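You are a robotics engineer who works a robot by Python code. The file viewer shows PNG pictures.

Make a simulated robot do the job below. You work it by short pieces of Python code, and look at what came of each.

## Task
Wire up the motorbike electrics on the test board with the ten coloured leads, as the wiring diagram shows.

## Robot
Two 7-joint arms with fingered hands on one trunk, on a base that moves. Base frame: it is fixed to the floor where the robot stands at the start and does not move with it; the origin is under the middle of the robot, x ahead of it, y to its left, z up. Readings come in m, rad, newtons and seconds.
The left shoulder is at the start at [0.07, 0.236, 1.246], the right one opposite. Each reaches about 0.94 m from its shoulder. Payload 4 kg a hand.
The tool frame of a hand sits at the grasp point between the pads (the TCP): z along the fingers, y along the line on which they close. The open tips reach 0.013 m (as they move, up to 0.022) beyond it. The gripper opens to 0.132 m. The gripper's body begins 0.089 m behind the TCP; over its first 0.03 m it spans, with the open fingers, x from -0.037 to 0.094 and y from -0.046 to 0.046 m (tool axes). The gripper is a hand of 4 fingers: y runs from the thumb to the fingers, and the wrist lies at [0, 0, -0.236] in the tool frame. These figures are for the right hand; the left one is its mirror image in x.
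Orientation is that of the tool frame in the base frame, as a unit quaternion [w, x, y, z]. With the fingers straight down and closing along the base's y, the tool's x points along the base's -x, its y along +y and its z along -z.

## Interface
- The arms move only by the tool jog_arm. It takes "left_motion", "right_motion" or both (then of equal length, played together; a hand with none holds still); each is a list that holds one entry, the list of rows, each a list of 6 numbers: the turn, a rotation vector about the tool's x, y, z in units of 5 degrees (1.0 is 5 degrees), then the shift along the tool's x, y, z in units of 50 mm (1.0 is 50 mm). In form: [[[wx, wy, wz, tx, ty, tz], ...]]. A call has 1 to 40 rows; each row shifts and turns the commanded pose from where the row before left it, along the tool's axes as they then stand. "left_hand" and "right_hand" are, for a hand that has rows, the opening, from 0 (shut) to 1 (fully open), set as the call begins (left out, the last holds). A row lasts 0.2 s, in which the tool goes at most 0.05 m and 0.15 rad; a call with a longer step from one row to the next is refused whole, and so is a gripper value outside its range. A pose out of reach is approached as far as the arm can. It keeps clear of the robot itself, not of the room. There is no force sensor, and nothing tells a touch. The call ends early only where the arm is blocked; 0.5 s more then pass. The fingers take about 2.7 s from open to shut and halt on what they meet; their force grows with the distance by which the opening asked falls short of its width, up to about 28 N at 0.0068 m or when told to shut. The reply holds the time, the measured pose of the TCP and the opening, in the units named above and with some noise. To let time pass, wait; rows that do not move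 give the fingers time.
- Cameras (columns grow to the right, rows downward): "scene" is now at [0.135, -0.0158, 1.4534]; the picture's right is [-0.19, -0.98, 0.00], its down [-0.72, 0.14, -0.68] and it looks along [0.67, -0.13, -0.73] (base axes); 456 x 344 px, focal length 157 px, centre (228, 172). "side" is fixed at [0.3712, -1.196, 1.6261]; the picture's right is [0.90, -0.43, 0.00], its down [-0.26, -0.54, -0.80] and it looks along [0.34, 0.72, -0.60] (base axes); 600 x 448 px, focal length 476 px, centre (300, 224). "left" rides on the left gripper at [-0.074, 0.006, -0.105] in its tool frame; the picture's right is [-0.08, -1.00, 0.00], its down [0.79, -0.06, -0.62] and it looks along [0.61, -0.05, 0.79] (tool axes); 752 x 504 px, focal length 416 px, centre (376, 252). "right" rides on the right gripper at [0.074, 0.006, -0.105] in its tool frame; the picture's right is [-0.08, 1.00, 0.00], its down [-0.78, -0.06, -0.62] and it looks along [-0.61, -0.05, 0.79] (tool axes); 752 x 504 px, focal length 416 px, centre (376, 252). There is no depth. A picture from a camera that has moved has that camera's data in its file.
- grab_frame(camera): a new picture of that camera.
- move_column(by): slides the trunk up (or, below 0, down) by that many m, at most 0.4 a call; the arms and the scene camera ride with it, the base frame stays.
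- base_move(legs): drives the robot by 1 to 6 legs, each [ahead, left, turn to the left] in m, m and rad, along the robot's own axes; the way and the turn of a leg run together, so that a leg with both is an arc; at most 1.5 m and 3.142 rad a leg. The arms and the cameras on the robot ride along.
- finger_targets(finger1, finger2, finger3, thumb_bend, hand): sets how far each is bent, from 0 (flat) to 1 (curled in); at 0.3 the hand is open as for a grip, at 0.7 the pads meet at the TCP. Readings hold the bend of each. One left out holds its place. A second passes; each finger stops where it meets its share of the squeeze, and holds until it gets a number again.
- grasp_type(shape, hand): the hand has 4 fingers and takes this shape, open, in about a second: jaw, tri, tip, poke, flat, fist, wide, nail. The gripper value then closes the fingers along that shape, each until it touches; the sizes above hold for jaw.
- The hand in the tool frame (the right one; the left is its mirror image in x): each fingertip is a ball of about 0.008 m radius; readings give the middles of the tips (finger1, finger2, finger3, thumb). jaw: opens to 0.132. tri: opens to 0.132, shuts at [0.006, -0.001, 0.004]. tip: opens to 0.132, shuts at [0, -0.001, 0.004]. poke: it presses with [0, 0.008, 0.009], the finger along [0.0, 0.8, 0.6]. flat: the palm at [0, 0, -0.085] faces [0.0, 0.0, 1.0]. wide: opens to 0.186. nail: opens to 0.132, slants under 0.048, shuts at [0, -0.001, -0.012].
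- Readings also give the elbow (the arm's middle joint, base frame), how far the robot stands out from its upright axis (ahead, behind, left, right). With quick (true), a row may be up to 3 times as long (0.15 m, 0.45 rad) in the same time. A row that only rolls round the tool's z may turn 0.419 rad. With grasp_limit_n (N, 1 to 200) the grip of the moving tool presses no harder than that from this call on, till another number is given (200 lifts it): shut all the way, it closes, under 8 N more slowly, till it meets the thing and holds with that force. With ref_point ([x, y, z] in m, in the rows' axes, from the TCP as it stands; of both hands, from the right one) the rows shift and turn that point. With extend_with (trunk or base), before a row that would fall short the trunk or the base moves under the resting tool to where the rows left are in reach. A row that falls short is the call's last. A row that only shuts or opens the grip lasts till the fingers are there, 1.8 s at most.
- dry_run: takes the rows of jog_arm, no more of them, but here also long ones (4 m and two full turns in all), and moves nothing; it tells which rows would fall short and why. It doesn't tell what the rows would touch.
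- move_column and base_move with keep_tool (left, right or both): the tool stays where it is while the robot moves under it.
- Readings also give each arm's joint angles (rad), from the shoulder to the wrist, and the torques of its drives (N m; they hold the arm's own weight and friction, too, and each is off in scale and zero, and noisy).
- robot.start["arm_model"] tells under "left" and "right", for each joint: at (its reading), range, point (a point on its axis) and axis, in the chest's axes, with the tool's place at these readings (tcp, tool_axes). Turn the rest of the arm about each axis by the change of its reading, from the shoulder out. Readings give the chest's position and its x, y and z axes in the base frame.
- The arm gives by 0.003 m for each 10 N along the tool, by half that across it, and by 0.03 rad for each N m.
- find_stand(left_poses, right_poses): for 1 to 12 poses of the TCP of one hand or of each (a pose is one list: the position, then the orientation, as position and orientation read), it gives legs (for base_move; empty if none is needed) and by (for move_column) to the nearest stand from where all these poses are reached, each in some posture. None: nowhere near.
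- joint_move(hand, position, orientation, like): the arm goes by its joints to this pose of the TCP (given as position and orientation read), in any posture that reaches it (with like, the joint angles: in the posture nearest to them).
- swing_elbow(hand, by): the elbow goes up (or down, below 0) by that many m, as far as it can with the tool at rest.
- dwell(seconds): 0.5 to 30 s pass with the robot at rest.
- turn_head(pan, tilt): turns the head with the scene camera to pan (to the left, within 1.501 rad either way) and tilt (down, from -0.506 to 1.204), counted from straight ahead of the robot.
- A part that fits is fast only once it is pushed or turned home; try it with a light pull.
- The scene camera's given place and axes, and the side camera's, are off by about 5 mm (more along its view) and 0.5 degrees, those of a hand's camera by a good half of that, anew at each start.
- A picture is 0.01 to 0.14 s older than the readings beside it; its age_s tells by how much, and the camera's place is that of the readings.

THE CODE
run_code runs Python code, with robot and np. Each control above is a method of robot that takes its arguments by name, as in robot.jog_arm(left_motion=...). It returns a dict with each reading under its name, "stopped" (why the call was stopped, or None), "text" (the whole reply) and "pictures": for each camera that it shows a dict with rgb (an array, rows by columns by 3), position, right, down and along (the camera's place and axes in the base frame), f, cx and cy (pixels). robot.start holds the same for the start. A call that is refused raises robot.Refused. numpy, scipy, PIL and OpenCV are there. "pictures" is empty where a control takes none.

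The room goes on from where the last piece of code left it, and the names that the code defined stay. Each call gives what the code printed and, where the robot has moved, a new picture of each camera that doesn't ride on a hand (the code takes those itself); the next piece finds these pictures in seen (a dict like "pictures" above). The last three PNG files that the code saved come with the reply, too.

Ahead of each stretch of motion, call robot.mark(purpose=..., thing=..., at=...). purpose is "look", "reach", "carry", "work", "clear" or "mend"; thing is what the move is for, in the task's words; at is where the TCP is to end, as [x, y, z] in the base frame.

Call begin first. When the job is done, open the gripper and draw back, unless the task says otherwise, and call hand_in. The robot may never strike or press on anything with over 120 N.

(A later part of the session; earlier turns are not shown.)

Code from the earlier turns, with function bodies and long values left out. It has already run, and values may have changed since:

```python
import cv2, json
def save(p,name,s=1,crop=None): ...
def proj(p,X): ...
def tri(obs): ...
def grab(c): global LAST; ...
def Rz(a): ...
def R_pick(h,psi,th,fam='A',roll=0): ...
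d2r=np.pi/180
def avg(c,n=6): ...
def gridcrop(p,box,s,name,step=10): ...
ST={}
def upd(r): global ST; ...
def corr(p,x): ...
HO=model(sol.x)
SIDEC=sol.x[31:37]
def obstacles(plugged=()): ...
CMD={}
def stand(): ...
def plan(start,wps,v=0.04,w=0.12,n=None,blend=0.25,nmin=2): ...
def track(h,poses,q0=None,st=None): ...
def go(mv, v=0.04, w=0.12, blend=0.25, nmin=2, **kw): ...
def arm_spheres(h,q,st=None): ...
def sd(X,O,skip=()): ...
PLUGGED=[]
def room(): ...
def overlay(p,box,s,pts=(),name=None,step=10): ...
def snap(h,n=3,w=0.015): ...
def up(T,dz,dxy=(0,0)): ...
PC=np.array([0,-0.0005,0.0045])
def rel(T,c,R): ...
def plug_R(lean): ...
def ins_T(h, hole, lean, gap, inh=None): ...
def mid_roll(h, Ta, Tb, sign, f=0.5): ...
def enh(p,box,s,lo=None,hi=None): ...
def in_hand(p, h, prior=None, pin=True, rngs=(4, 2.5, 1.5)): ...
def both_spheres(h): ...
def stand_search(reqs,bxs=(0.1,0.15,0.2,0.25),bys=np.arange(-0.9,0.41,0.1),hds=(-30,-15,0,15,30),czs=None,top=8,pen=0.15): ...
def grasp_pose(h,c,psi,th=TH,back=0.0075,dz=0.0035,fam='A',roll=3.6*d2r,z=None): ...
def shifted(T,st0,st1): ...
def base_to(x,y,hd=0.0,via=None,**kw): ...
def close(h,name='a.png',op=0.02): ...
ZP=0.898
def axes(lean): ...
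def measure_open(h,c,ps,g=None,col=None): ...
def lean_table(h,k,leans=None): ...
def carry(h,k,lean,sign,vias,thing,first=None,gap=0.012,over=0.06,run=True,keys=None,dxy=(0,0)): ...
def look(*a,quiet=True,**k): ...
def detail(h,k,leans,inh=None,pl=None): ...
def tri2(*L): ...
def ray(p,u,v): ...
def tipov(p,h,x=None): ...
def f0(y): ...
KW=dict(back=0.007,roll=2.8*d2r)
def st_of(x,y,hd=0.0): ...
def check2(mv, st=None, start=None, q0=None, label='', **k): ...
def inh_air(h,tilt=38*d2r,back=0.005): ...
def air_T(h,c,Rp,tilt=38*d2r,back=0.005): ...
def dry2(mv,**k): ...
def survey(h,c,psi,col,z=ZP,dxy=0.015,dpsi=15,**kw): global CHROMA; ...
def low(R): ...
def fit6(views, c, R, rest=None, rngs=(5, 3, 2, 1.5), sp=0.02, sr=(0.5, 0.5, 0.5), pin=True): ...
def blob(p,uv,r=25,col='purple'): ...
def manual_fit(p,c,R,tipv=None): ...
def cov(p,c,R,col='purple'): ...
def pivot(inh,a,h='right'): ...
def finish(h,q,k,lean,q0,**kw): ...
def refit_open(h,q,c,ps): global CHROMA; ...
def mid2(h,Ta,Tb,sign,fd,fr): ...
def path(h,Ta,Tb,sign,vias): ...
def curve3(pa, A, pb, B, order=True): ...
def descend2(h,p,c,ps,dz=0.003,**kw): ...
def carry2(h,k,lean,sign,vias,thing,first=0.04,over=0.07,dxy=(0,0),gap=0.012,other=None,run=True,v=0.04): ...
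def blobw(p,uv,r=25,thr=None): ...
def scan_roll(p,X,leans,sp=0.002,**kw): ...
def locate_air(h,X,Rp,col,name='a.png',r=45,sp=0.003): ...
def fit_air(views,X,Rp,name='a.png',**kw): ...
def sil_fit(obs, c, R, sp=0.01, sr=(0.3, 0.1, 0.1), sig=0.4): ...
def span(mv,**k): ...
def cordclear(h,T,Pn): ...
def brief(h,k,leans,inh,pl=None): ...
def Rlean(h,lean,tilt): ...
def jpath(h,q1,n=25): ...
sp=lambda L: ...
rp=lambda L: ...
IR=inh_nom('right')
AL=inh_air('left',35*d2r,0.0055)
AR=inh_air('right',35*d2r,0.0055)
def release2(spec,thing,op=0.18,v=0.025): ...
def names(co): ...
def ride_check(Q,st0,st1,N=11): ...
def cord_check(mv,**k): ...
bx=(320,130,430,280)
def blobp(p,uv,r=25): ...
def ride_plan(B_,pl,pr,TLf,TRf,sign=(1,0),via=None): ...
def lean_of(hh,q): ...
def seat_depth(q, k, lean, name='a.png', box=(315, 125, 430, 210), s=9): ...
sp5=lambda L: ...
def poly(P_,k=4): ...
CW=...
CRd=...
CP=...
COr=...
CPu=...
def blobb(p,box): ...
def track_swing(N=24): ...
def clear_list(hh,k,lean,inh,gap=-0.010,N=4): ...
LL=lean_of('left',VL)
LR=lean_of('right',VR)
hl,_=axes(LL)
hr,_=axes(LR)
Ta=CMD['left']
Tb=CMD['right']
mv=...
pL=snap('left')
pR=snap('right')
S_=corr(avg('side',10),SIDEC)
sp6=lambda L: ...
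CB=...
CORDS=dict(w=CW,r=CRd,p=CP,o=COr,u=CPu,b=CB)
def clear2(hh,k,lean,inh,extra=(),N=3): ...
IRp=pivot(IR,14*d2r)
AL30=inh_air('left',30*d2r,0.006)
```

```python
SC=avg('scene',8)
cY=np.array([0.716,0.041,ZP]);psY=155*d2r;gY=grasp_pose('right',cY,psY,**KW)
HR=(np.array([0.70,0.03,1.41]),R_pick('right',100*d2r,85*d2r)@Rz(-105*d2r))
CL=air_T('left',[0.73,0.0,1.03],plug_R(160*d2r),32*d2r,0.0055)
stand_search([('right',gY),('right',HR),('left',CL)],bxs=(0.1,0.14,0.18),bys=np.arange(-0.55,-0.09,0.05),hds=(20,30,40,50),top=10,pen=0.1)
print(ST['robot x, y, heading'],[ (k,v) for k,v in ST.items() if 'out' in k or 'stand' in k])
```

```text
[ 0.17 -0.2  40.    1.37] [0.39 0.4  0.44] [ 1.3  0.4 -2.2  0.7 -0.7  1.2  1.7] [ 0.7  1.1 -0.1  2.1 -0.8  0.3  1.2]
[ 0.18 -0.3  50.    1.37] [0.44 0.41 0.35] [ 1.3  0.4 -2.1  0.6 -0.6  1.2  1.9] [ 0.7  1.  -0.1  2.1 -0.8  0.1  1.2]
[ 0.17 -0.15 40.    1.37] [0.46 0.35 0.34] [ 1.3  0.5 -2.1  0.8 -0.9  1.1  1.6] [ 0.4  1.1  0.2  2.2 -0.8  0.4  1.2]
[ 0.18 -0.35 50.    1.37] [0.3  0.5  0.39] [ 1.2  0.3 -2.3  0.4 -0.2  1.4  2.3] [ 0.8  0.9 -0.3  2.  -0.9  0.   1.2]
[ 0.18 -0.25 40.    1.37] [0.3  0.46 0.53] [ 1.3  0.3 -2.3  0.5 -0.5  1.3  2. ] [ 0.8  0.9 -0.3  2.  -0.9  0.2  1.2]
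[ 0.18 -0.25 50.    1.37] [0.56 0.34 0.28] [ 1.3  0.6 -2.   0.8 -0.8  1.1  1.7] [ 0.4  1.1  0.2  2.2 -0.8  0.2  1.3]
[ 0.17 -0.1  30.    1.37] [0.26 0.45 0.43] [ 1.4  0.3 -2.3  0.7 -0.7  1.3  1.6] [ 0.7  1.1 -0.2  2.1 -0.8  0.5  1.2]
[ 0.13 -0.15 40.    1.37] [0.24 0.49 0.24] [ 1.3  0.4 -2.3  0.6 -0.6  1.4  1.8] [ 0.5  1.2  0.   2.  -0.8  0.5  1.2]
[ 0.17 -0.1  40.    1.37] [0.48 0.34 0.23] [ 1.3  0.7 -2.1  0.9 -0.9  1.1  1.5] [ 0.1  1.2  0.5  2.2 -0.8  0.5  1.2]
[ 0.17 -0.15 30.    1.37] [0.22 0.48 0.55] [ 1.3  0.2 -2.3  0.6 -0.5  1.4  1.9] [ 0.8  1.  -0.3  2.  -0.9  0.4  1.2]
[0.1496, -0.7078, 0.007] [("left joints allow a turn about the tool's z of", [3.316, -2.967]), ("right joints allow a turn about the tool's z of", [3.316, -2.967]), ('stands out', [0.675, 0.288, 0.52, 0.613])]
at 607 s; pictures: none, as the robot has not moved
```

```python
B_=(0.18,-0.21,43*d2r);st1=st_of(*B_);st0=stand()
PR1=up(gY,0.22,(0.03,-0.04));PL1=air_T('left',[0.50,0.20,1.09],plug_R(160*d2r),32*d2r,0.0055)
PL0=shifted(PL1,st1,st0);PR0=shifted(PR1,st1,st0);print(PL0[0],PR0[0])
Ta=CMD['left'];Tb=CMD['right']
mv={'left':[(Ta[0]+[-0.005,0.02,0.04],mid_roll('left',Ta,PL0,0,0.3)),PL0],'right':path('right',Tb,PR0,+1,[((0.79,-0.935,1.11),0.2,0.15)])+[PR0]}
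Q=check2(mv);cord_check(mv);ride_check(Q,st0,st1);Q2_=check2({'right':[up(gY,0.10),gY]},st1,{'right':PR1,'left':PL1},Q)
check2({'right':[up(gY,0.05)]+path('right',gY,HR,-1,[((0.73,0.04,1.12),0.25,0.25),((0.705,0.035,1.30),0.7,0.7)])+[HR]},st1,{'right':gY,'left':PL1},Q2_);dry2(mv)
```

```text
[ 0.6622 -0.6174  1.0993] [ 0.7144 -0.9418  1.1242]
 left 18 rows err 0.0000 margin 0.41 room 0.077 rJ7 @1 end 0.137 rJ6 q [ 1.66  0.89 -1.72  2.1  -0.92 -0.05  0.1 ]
 right 18 rows err 0.0000 margin 0.24 room 0.109 rRIND @1 end 0.158 rRIND q [ 1.79  0.76 -2.1   1.18 -1.13  1.16  1.69]
   arm-arm 0.175 @0 end 0.275
  cords left [51, 54, 59, 64, 69, 74, 79, 84, 88, 90, 92, 93, 96, 98, 101, 104, 106, 107]
  cords right [73, 93, 119, 130, 136, 141, 146, 151, 156, 162, 168, 173, 175, 170, 161, 152, 145, 142]
  ride {'left': [(np.float64(0.11), 'term'), np.float64(0.107)], 'right': [(np.float64(0.0004), 'shelf'), np.float64(0.089)]}
 right 8 rows err 0.0000 margin 0.39 room 0.007 mat @6 end -0.007 mat q [ 1.33  0.51 -2.1   0.83 -0.74  1.11  1.75]
   arm-arm 0.257 @2 end 0.273
 right 16 rows err 0.0000 margin 0.32 room 0.042 mat @1 end 0.137 shelf q [ 1.64  1.5  -1.43  2.2  -0.22  0.31  1.42]
   arm-arm 0.233 @6 end 0.302
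18 rows: every row is in reach
at 607 s; pictures: scene, side
```

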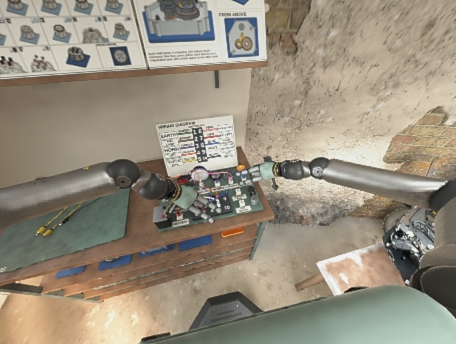

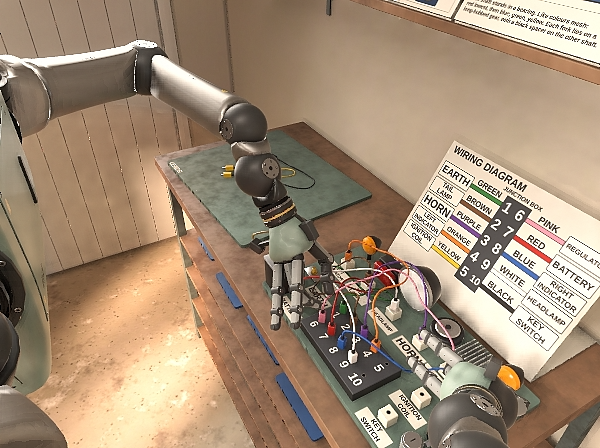

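```python
def far_check(mv,st,start,q0,**k):
    k.setdefault('w',0.14);O=room();O={n_:O[n_] for n_ in('shelf','wall','diagram')};n_=max(len(plan(start[hh],wp,**k)) for hh,wp in mv.items());out={}
    for hh in mv:
        Q=track(hh,plan(start[hh],mv[hh],n=n_,**k),q0[hh],st);print('  far',hh,[int(sd(arm_spheres(hh,t[0],st),O)[0]*1000) for t in Q]);out[hh]=Q[-1][0]
    return out
PR1=(np.array([0.70,-0.04,1.10]),R_pick('right',118*d2r,50*d2r));PR0=shifted(PR1,st1,st0);print(PR0[0])
mv={'left':[(Ta[0]+[-0.005,0.02,0.04],mid_roll('left',Ta,PL0,0,0.3)),PL0],'right':path('right',Tb,PR0,+1,[((0.78,-0.93,1.10),0.2,0.15)])+[PR0]}
Q=check2(mv);cord_check(mv);ride_check(Q,st0,st1)
m2={'right':[(np.array([0.715,0.02,1.03]),mid_roll('right',PR1,gY,0,0.6)),up(gY,0.085),gY]};Q2_=check2(m2,st1,{'right':PR1,'left':PL1},Q);far_check(m2,st1,{'right':PR1},Q)
HR=(np.array([0.69,0.03,1.41]),R_pick('right',100*d2r,85*d2r)@Rz(-105*d2r))
m3={'right':[up(gY,0.05)]+path('right',gY,HR,-1,[((0.71,0.04,1.12),0.5,0.25),((0.69,0.035,1.30),0.85,0.7)])+[HR]};check2(m3,st1,{'right':gY,'left':PL1},Q2_);far_check(m3,st1,{'right':gY},Q2_)
```

```text
[ 0.6485 -0.9314  1.1   ]
 left 21 rows err 0.0000 margin 0.41 room 0.076 rJ7 @1 end 0.137 rJ6 q [ 1.67  0.89 -1.73  2.11 -0.92 -0.05  0.1 ]
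 right 21 rows err 0.0000 margin 0.47 room 0.103 rRIND @1 end 0.149 key q [ 1.13  1.36 -1.28  1.97 -0.8   0.43  2.53]
   arm-arm 0.172 @1 end 0.236
  cords left [50, 54, 58, 62, 66, 70, 75, 79, 83, 86, 89, 90, 92, 93, 95, 97, 99, 102, 104, 106, 107]
  cords right [72, 88, 110, 123, 130, 136, 142, 148, 155, 162, 170, 176, 180, 182, 176, 170, 166, 163, 162, 162, 163]
  ride {'left': [(np.float64(0.11), 'term'), np.float64(0.107)], 'right': [(np.float64(0.1112), 'head'), np.float64(0.062)]}
 right 9 rows err 0.0000 margin 0.39 room 0.007 mat @7 end -0.007 mat q [ 1.3   0.49 -2.04  0.77 -0.87  1.11  1.64]
   arm-arm 0.233 @1 end 0.273
  far right [115, 105, 99, 100, 106, 119, 143, 163, 163]
 right 16 rows err 0.0000 margin 0.29 room 0.039 mat @1 end 0.147 shelf q [ 1.44  1.5  -1.21  2.23 -0.24  0.29  1.42]
   arm-arm 0.212 @6 end 0.295
  far right [161, 140, 124, 117, 113, 112, 112, 114, 118, 124, 127, 131, 137, 140, 144, 146]
at 607 s; pictures: none, as the robot has not moved
```

```python
if dry2(mv):
    robot.mark(purpose='reach',thing='yellow lead',at=[float(x) for x in gY[0]])
    r=go(mv,v=0.035,w=0.145,right_hand=0.15)
    if not r['stopped']:
        r=base_to(*B_,via=(0.15,-0.46,21*d2r));print(r['stopped'])
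        if not r['stopped']:
            m2={'right':[(np.array([0.715,0.02,1.03]),mid_roll('right',CMD['right'],gY,0,0.6)),up(gY,0.085)]}
            if dry2(m2):
                go(m2,v=0.03,w=0.14);A1,c,ps=survey('right',cY,psY,'yellow')
```

```text
21 rows: every row is in reach
left 20 rows; err mm [-1.   0.6  1.4] deg [-0.27 -0.04 -0.01] q [1.555, 0.913, -1.567, 2.122, -1.005, -0.075, 0.089]
right 20 rows; err mm [-1.9  2.8  0.7] deg [-0.1  -0.09  0.21] q [1.051, 1.358, -1.164, 1.988, -0.829, 0.417, 2.532]
base [0.1789, -0.2028, 0.76] t 615.4
None
7 rows: every row is in reach
right 7 rows; err mm [ 1.7 -1.5 -2.9] deg [0.26 0.06 0.28] q [1.36, 0.653, -1.714, 0.956, -1.274, 0.89, 1.471]
  plug [0.7216 0.0435 0.898 ] 157.5 rms 0.46 score 34.1 [166. 130.  25.]
  idle tip at [0.7917 0.1246 0.8986]
at 617 s; pictures: scene, side, a.png
```

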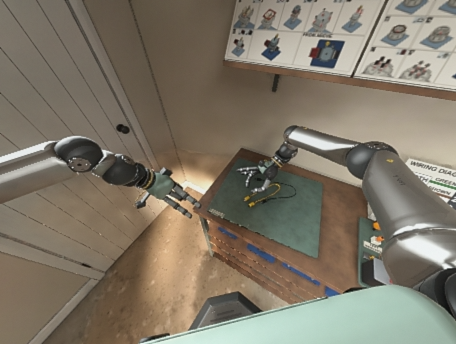

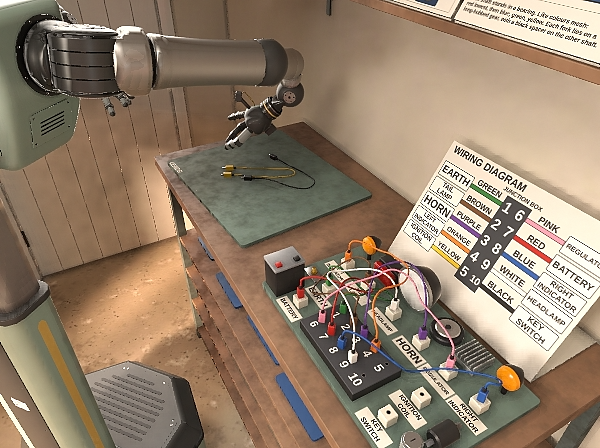

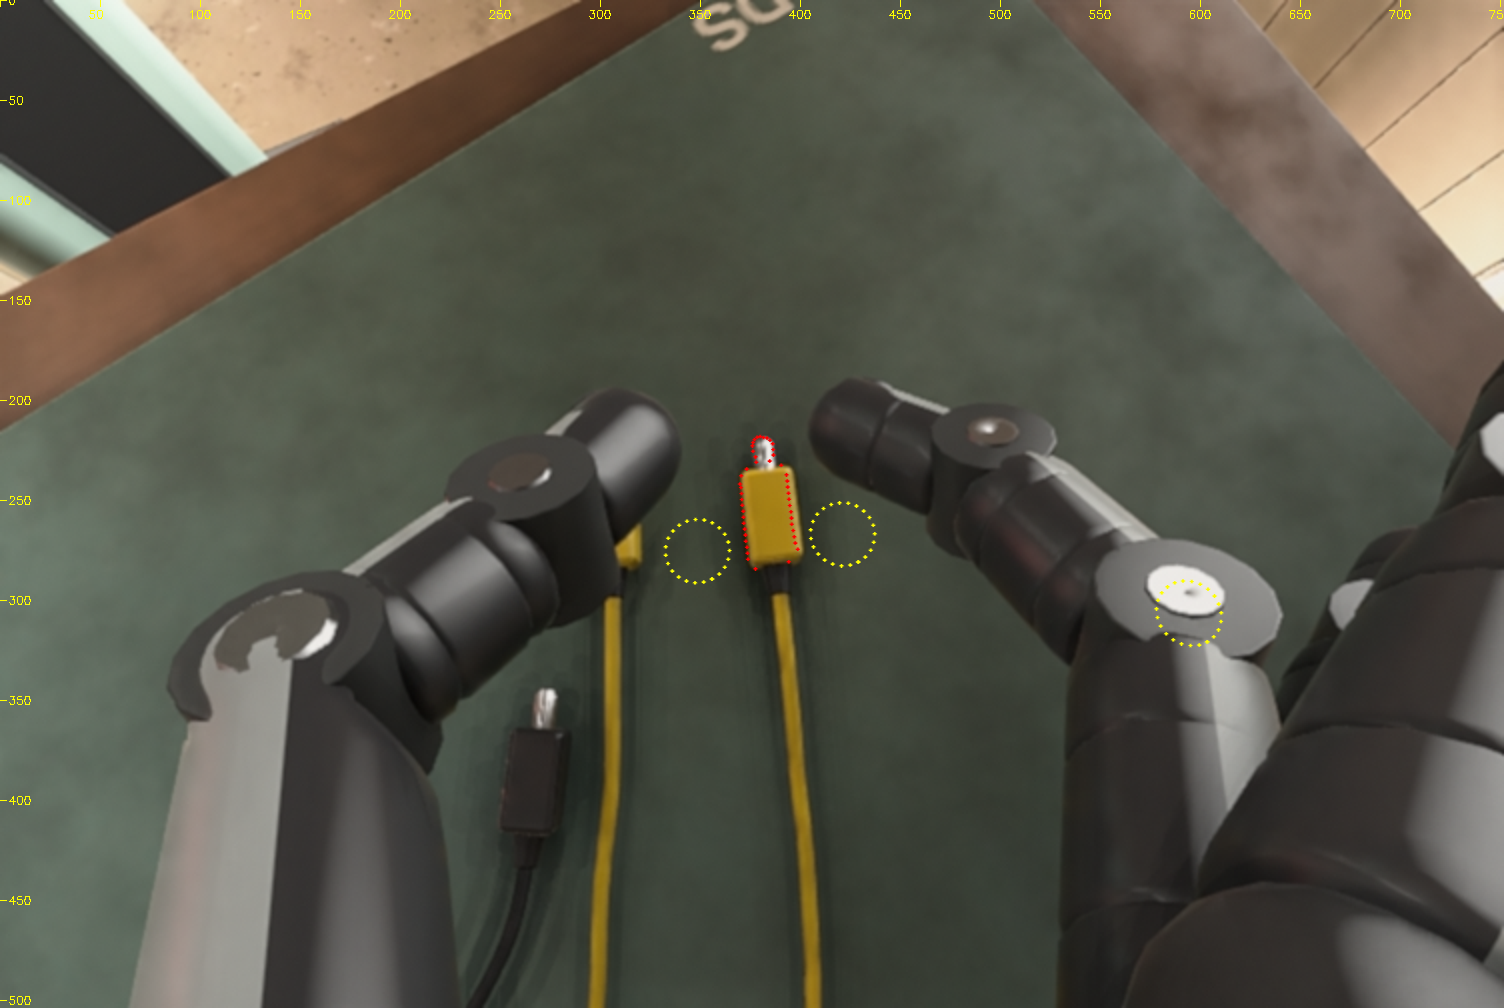

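```python
c=c+0.0006*np.array([np.cos(ps-np.pi/2),np.sin(ps-np.pi/2),0]);print(ST['right_joint torques'])
check2({'right':[grasp_pose('right',c,ps,**KW)]})
q,d,rms=descend2('right',A1,c,ps,dz=0.002,back=0.0062,roll=2.8*d2r);print(rms,ST['right_fingertips'])
```

```text
[21.5, 1.68, 6.6, -0.43, -0.17, 0.75, -0.08]
 right 4 rows err 0.0000 margin 0.29 room 0.007 mat @2 end -0.007 mat q [ 1.31  0.45 -2.12  0.68 -0.89  1.21  1.58]
   arm-arm 0.275 @0 end 0.290
right 7 rows; err mm [ 1.5 -0.5 -0.6] deg [ 0.36  0.05 -0.11] q [1.285, 0.408, -2.053, 0.585, -1.073, 1.185, 1.408]
  at [-0.   0.9  2.4] tau [21.14, 1.5, 3.89, -1.96, -0.13, 0.51, -0.13]
  open fit [0.7217 0.0442 0.898 ] 158.4 0.22 size z 0.9035
  pinch in plug frame mm [-6.  -0.7  4.4]
0.21784252227193554 [[0.0229, 0.1024, -0.0126], [0.0002, 0.0175, 0.0053], [-0.0225, 0.1015, -0.0096], [-0.0002, -0.019, 0.0042]]
at 619 s; pictures: scene, side, b.png
```

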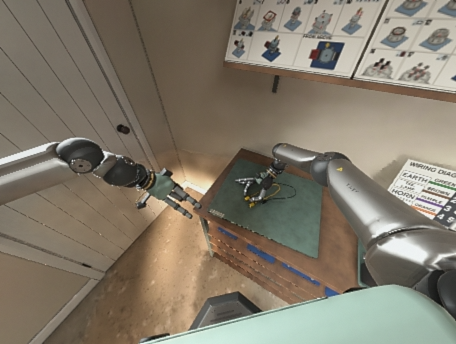

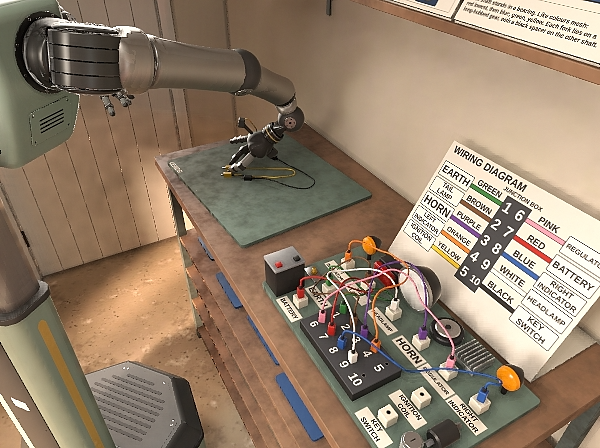

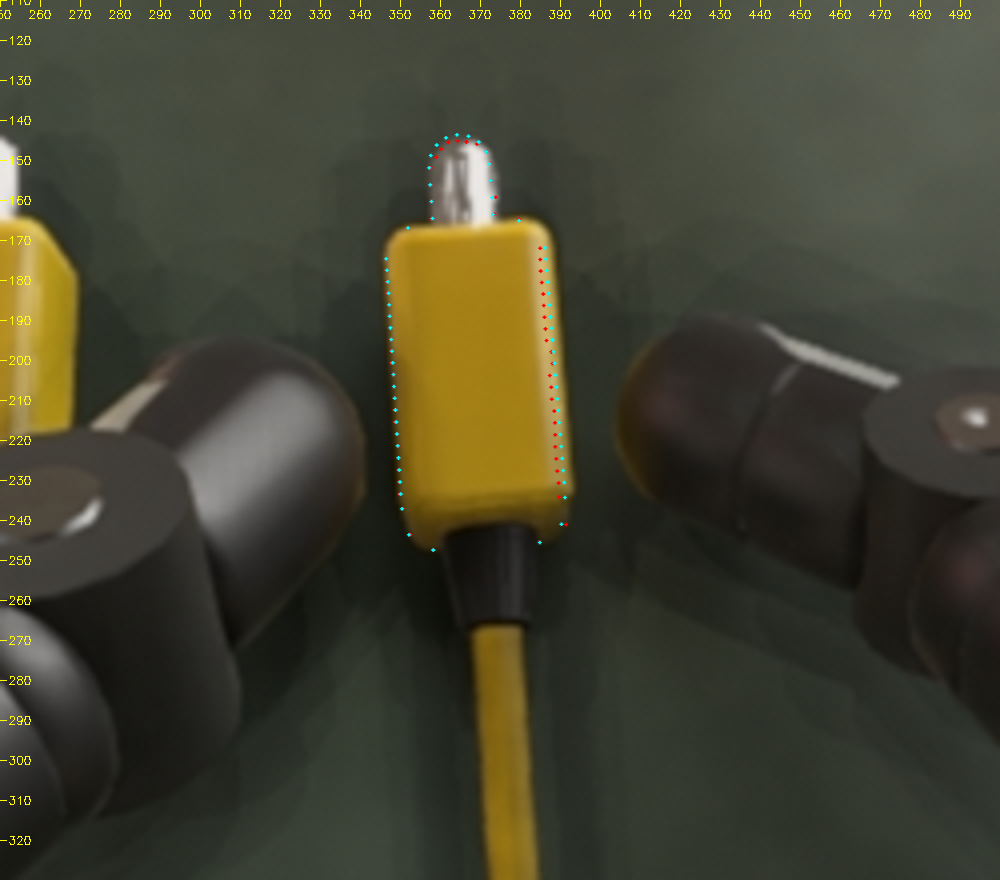

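```python
go({'right':[up(CMD['right'],-0.0022)]},v=0.004);q=snap('right');d=refit_open('right',q,c,ps);print(ST['right_fingertips'],ST['right_joint torques'],q['T'][0])
```

```text
right 2 rows; err mm [ 1.  -0.5  1.2] deg [ 0.18  0.19 -0.01] q [1.283, 0.403, -2.063, 0.574, -1.065, 1.199, 1.415]
  open fit [0.7217 0.0439 0.898 ] 158.6 0.2 size z 0.9034
  pinch in plug frame mm [-5.3 -0.7  4.1]
[[0.0229, 0.1024, -0.0126], [0.0002, 0.0175, 0.0053], [-0.0225, 0.1015, -0.0096], [0.0, -0.0192, 0.0034]] [19.91, 1.85, 2.0, -3.34, 0.1, -0.56, -0.16] [0.7302 0.0417 0.905 ]
at 620 s; pictures: scene, side, b.png
```

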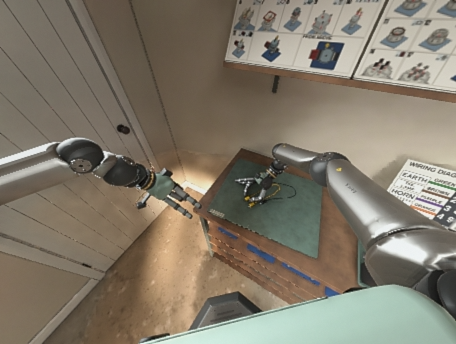

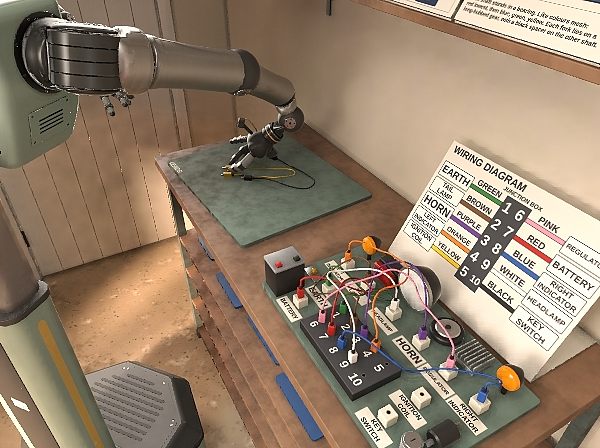

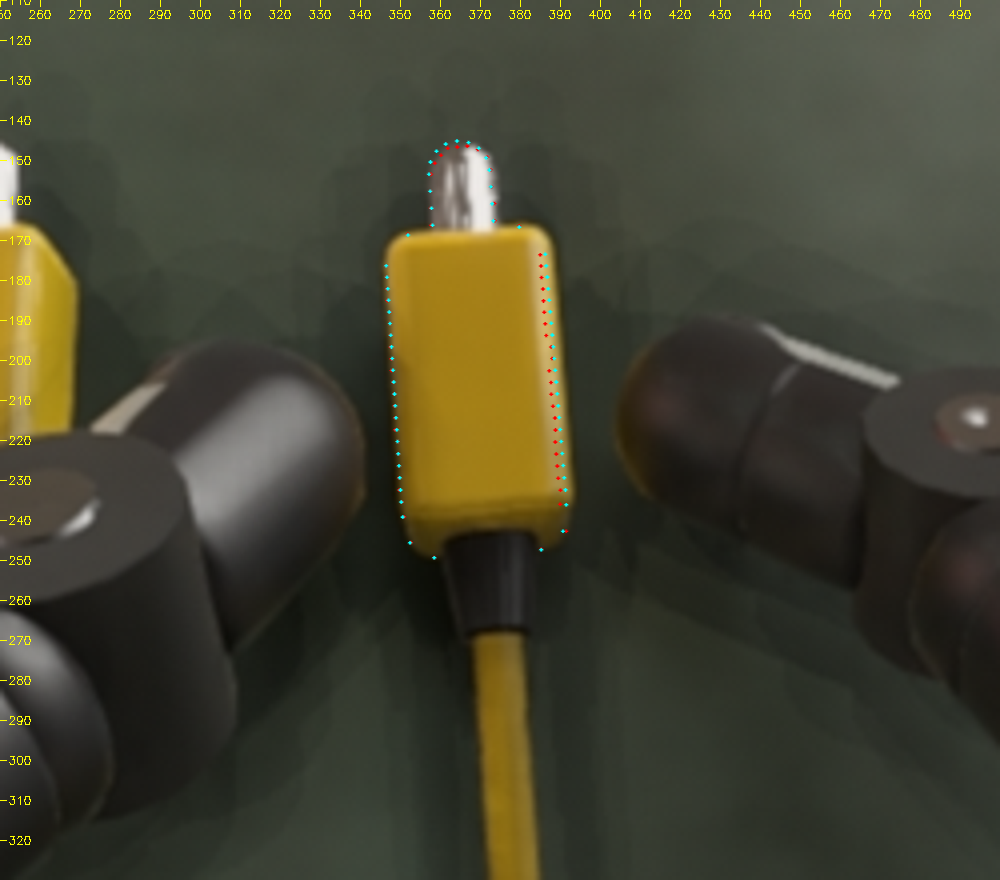

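```python
CHROMA=False;q=close('right','c.png')
robot.mark(purpose='carry',thing='yellow lead',at=[float(x) for x in HR[0]])
Ta=up(CMD['right'],0.055);go({'right':[Ta]},v=0.013)
pR=snap('right');cl,Rl,E=in_hand(pR,'right');print(ST['right_opening'],np.round(E['x']*[1e3,1e3,1e3,57,57,57],1),E['rms'],E['bias'])
save(np.hstack([overlay(pR,bx,6,[(E['e'],(255,0,0)),(E['uv'],(0,255,255))]),enh(pR,bx,6)]),'a.png')
HR=(np.array([0.69,0.035,1.41]),R_pick('right',100*d2r,88*d2r)@Rz(-108*d2r))
mv={'right':path('right',Ta,HR,-1,[((0.715,0.04,1.10),0.5,0.35),((0.692,0.036,1.25),0.95,0.9)])+[HR],'left':[air_T('left',[0.53,0.14,1.035],plug_R(150*d2r),31*d2r,0.0058)]}
check2(mv);far_check({'right':mv['right']},stand(),CMD,{'right':ST['right_joint angles']});dry2(mv)
```

```text
closed: open 0.0104 [-0.5  0.4 -0.   0.5  0.   1.1] rms 0.40 bias 0.77
right 6 rows; err mm [ 1.1 -0.1 -1.5] deg [-0.13 -0.01  0.23] q [1.37, 0.508, -1.932, 0.75, -1.22, 1.068, 1.386]
0.0093 [-0.1  0.7 -0.   1.6  0.   0.5] 0.4346136386223762 0.7627985260725922
 right 18 rows err 0.0000 margin 0.27 room 0.080 mat @1 end 0.147 shelf q [ 1.24  1.54 -1.08  2.24 -0.14  0.29  1.35]
 left 18 rows err 0.0000 margin 0.40 room 0.149 table @16 end 0.148 table q [ 1.56  0.68 -1.77  2.02 -0.84 -0.11 -0.  ]
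   arm-arm 0.211 @7 end 0.275
  far right [127, 120, 116, 116, 117, 121, 127, 133, 141, 150, 160, 167, 168, 158, 147, 144, 146, 147]
18 rows: every row is in reach
at 624 s; pictures: scene, side, c.png, a.png
```

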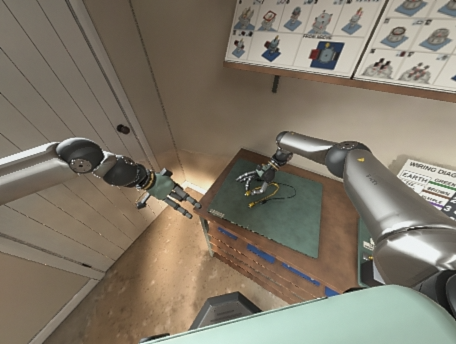

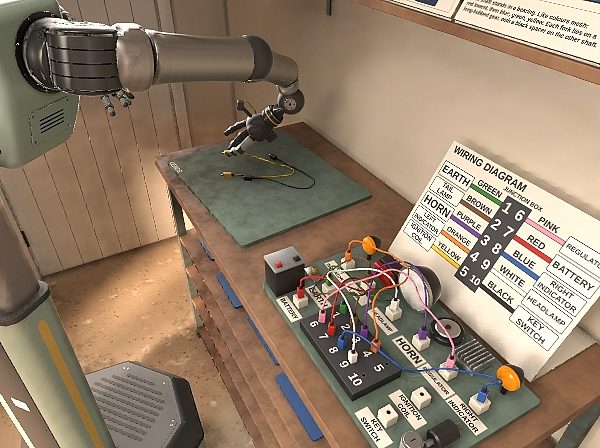

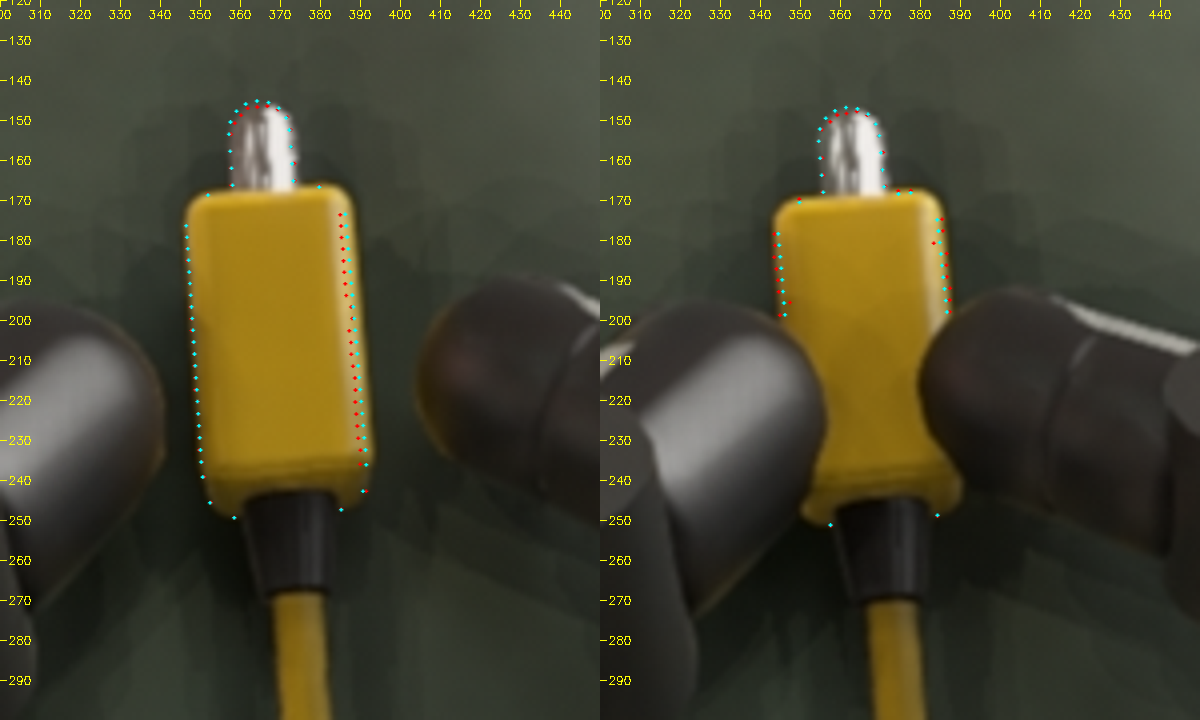

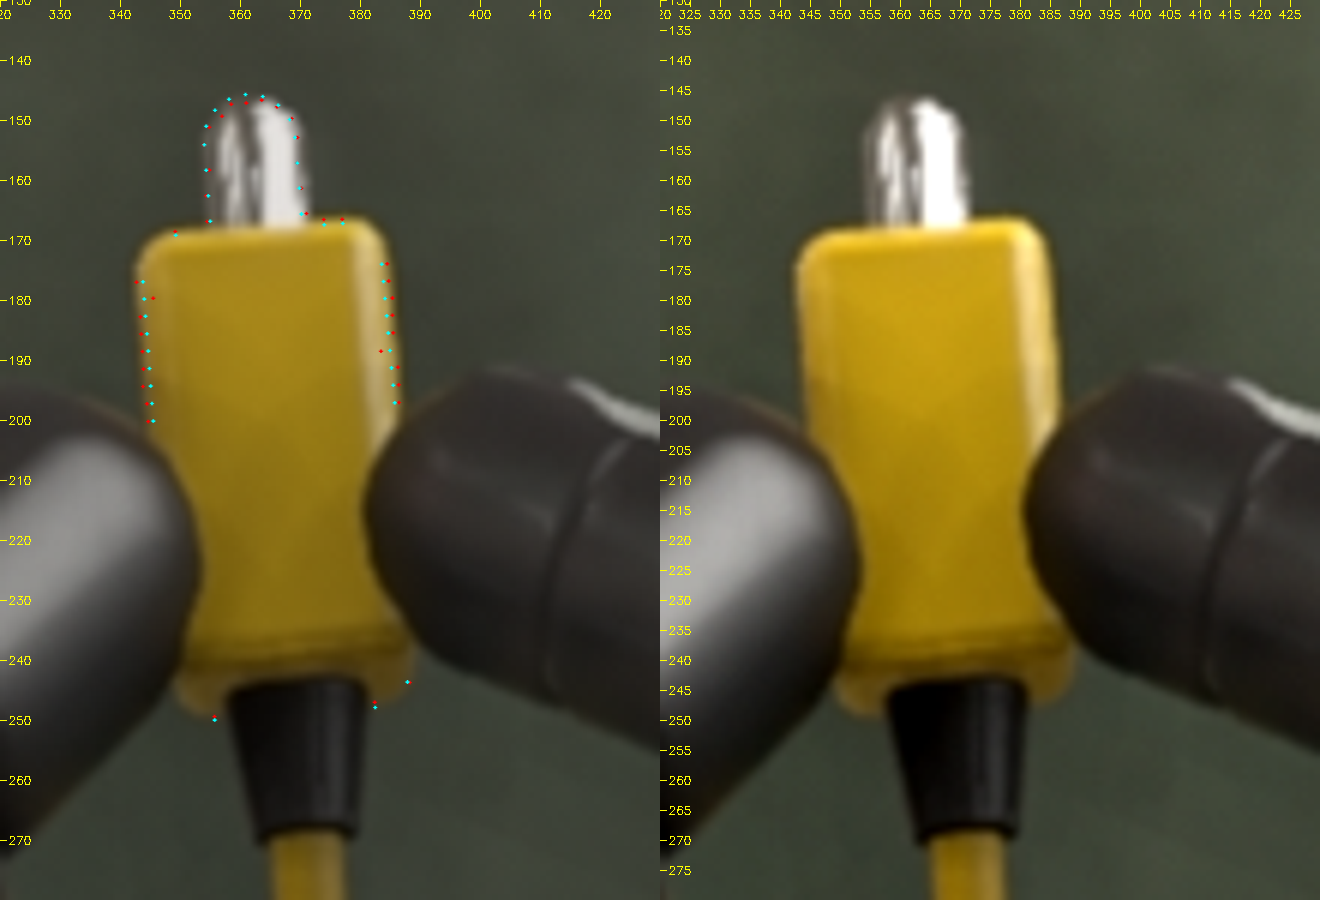

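```python
r=go(mv,v=0.02,w=0.10)
S_=corr(grab('side'),SIDEC);pL=snap('left',1);pR=snap('right',1)
gridcrop(S_,(120,0,400,220),4,'a.png',20)
save(np.hstack([pL['rgb'],pR['rgb']]),'b.png');print(ST['time_s'],ST['right_opening'])
```

```text
right 26 rows; err mm [-0.3  0.3 -3. ] deg [ 0.19 -0.11  0.4 ] q [1.019, 1.532, -0.841, 2.246, -0.154, 0.297, 1.342]
left 26 rows; err mm [ 1.   0.4 -0.9] deg [ 0.04  0.01 -0.05] q [1.452, 0.691, -1.616, 2.014, -0.955, -0.138, -0.038]
630.0 0.0094
at 630 s; pictures: scene, side, a.png, b.png
```

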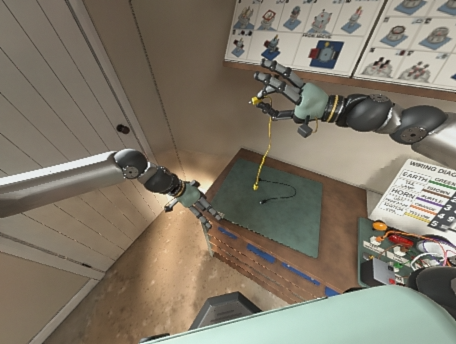

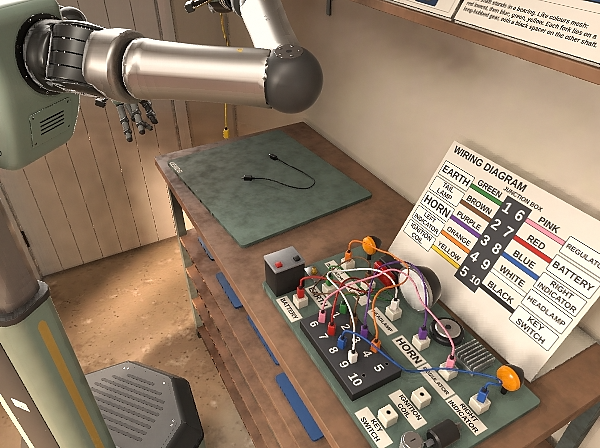

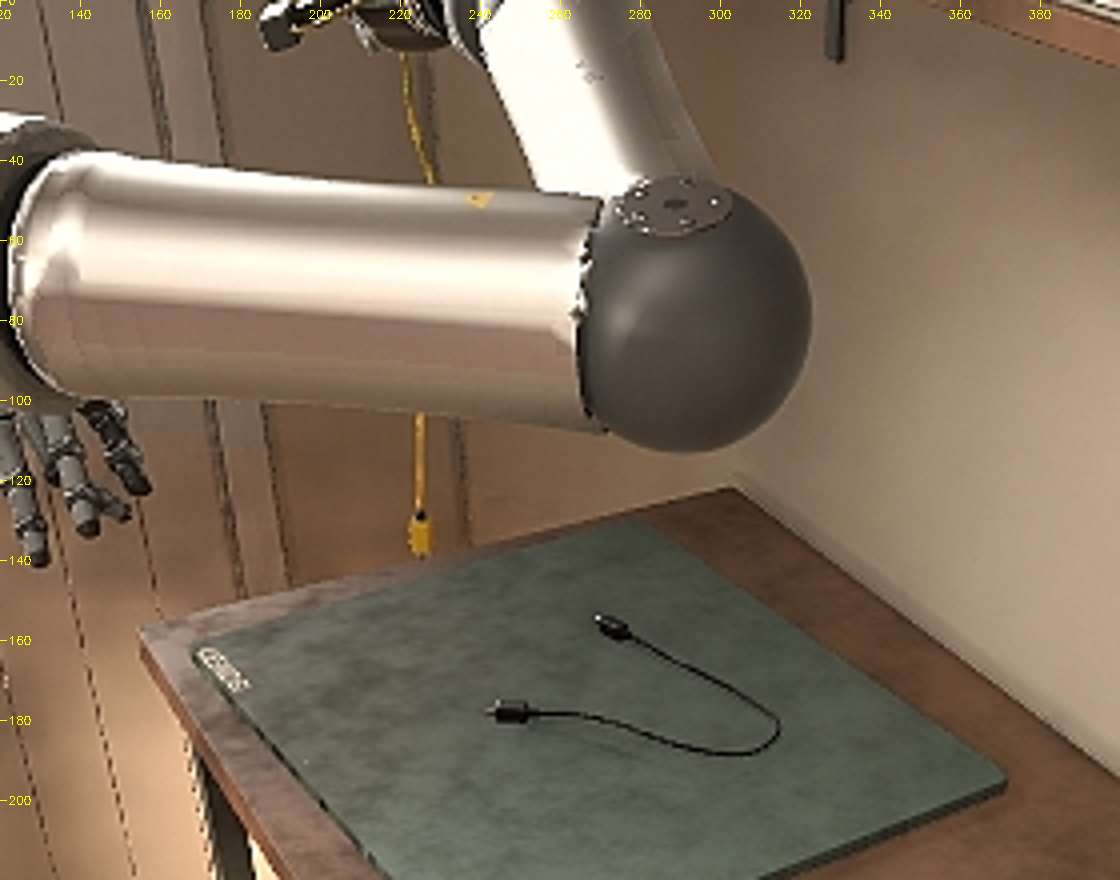

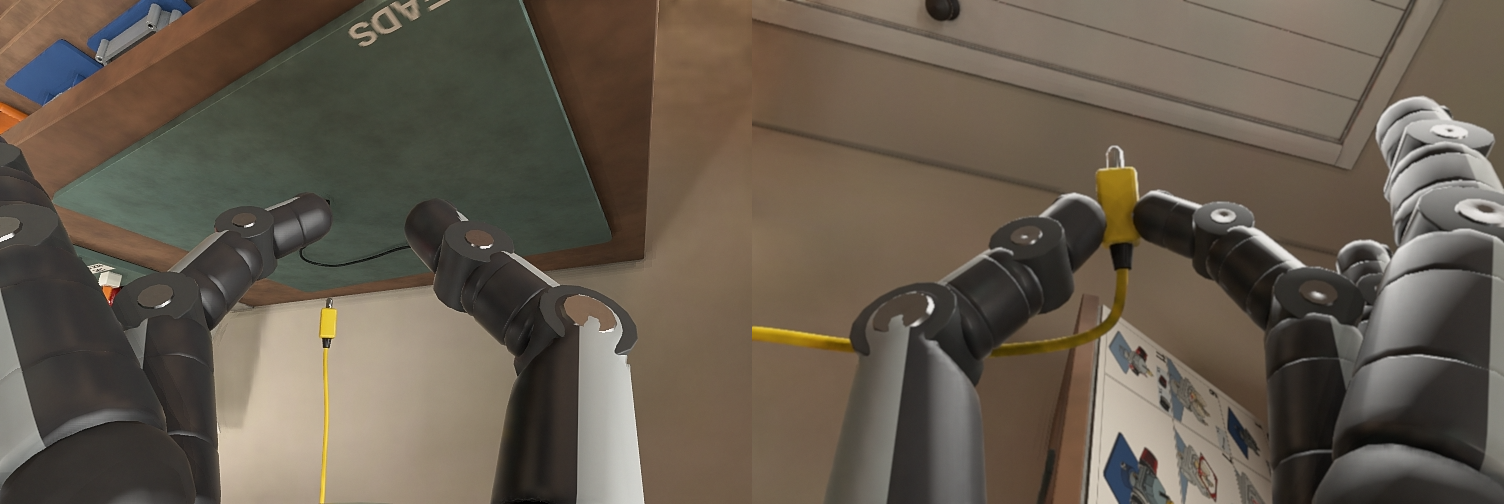

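```python
def bloby(p,uv,r=25):
    im=p['rgb'].astype(float);u0,v0=int(uv[0]),int(uv[1]);a=im[max(v0-r,0):v0+r,max(u0-r,0):u0+r];g=a[...,1]-a[...,2]
    m=(g>0.5*(np.median(g)+np.percentile(g,99.5))).astype(np.uint8);d=cv2.distanceTransform(m,cv2.DIST_L2,3);m2=d>0.55*d.max();v,u=np.nonzero(m2)
    return np.array([u.mean()+max(u0-r,0)+0.5,v.mean()+max(v0-r,0)+0.5])
S_=corr(avg('side',3),SIDEC);pL=snap('left')
a=bloby(S_,(225,134),12);b=bloby(pL,(328,323),30);X,e=tri([(S_,*a),(pL,*b)]);o_,d_=ray(pL,*b);X=o_+d_*((X-o_)@d_);vw=np.degrees(np.arctan2(-d_[1],-d_[0]))%360;print(a,b,X,e,vw)
CHROMA=True
for l in (vw-20,vw,vw+20):
    c6,R6,Es,I=fit6([pL],X,plug_R(l*d2r),rngs=(3,2,1.5),sp=0.002,sr=(0.5,0.1,0.1));print(np.round(c6,4),np.round(R6[:,0],2),round(np.arctan2(R6[1,2],R6[0,2])/d2r%360,1),I)
save(enh(pL,(int(b[0]-30),int(b[1]-38),int(b[0]+30),int(b[1]+32)),12),'a.png')
```

```text
[229.625 133.   ] [341.1338 323.8521] [0.7191 0.0172 1.0287] [array([ 0., -0.]), array([0., 0.])] 148.67127714224208
[0.7201 0.0165 1.0291] [ 0.    0.01 -1.  ] 141.0 {'rms': array([0.24]), 'bias': np.float64(-0.32), 'sd': array([1.6, 1. , 0.5, 2.5, 3.2, 1. ]), 'cost': np.float64(4.5)}
[0.7201 0.0165 1.0292] [-0.01  0.02 -1.  ] 141.4 {'rms': array([0.25]), 'bias': np.float64(-0.29), 'sd': array([1.6, 1. , 0.5, 2.6, 3.3, 0.7]), 'cost': np.float64(4.8)}
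[0.7199 0.0169 1.0295] [ 0.01  0.01 -1.  ] 153.5 {'rms': array([0.34]), 'bias': np.float64(-0.12), 'sd': array([1.6, 1. , 0.5, 2.7, 3.3, 1. ]), 'cost': np.float64(5.1)}
at 632 s; pictures: a.png
```

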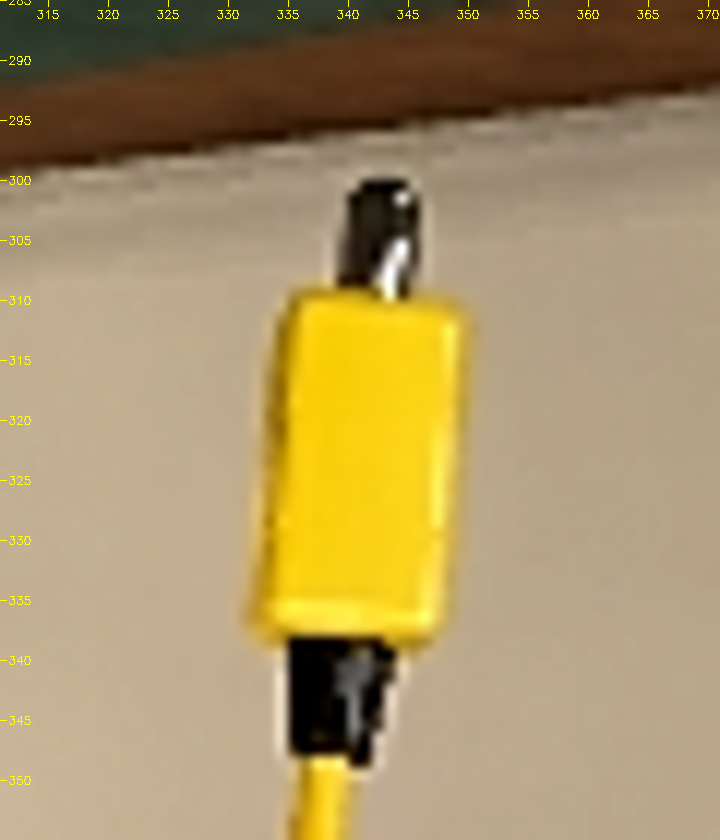

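```python
X=np.array([0.7201,0.0165,1.0291]);L=141*d2r;hv,sv=axes(L);TI=32*d2r
Tc=air_T('left',X,plug_R(L),TI,0.0058);Tp=(Tc[0]+0.035*hv,Tc[1])
mv={'left':[Tp]};check2({'left':[Tp,Tc]})
robot.mark(purpose='reach',thing='free plug of the yellow lead',at=[float(x) for x in Tc[0]])
go(mv,v=0.03)
def air_fit(hh,X,Rp,blobf,name='a.png',r=50):
    p=snap(hh,3);uv=blobf(p,proj(p,X),r);o_,d_=ray(p,*uv);X1=o_+d_*((X-o_)@d_);best=None
    for dz in(-0.002,-0.001,0,0.001,0.002):
        for dd in(-0.004,0,0.004):
            c6,R6,Es,I=fit6([p],X1+[0,0,dz]+dd*d_,Rp,rngs=(3,2,1.5),sp=0.006,sr=(0.1,0.06,0.08))
            E=Es[0];g=cv2.GaussianBlur(p['rgb'].astype(np.float32),(0,0),0.7);gx=cv2.Sobel(g,cv2.CV_32F,1,0);gy=cv2.Sobel(g,cv2.CV_32F,0,1);G=np.sqrt((gx**2+gy**2).sum(2))
            sc=np.log(5+G[np.clip(E['uv'][:,1].astype(int),0,503),np.clip(E['uv'][:,0].astype(int),0,751)]).mean()-0.3*I['rms'][0]
            if best is None or sc>best[0]:best=(sc,c6,R6,E,I)
    sc,c6,R6,E,I=best;print('  at',np.round(c6,4),'axis',np.round(R6[:,0],3),'face',round(np.arctan2(R6[1,2],R6[0,2])/d2r%360,1),I)
    c0,R0_=rel(p['T'],c6,R6);print('  pinch in plug frame',np.round(R0_.T@(PC-c0)*1000,1))
    uv=proj(p,c6);b_=(int(uv[0]-50),int(uv[1]-72),int(uv[0]+50),int(uv[1]+60))
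    save(np.hstack([overlay(p,b_,7,[(E['e'],(255,0,0)),(E['uv'],(0,255,255))]),enh(p,b_,7)]),name);return p,c6,R6
P1,c6,R6=air_fit('left',X,plug_R(L),bloby);pR=snap('right',1);save(enh(pR,bx,4),'b.png')
```

```text
left 8 rows err 0.0000 margin 0.43 room 0.127 mat @6 end 0.127 mat q [ 1.52  0.03 -1.72  1.34 -0.86  0.05 -0.12]
   arm-arm 0.101 @7 end 0.101
left 8 rows; err mm [-1.1 -1.9 -0.1] deg [ 0.19 -0.06  0.18] q [1.459, 0.148, -1.627, 1.471, -0.932, -0.033, -0.155]
  at [0.7272 0.0133 1.0266] axis [ 0.038 -0.004 -0.999] face 138.0 {'rms': array([0.32]), 'bias': np.float64(0.14), 'sd': array([1.5, 1.1, 0.7, 0.9, 1.6, 0.3]), 'cost': np.float64(10.4)}
  pinch in plug frame [-9.7  6.2 41.8]
at 635 s; pictures: scene, side, a.png, b.png
```

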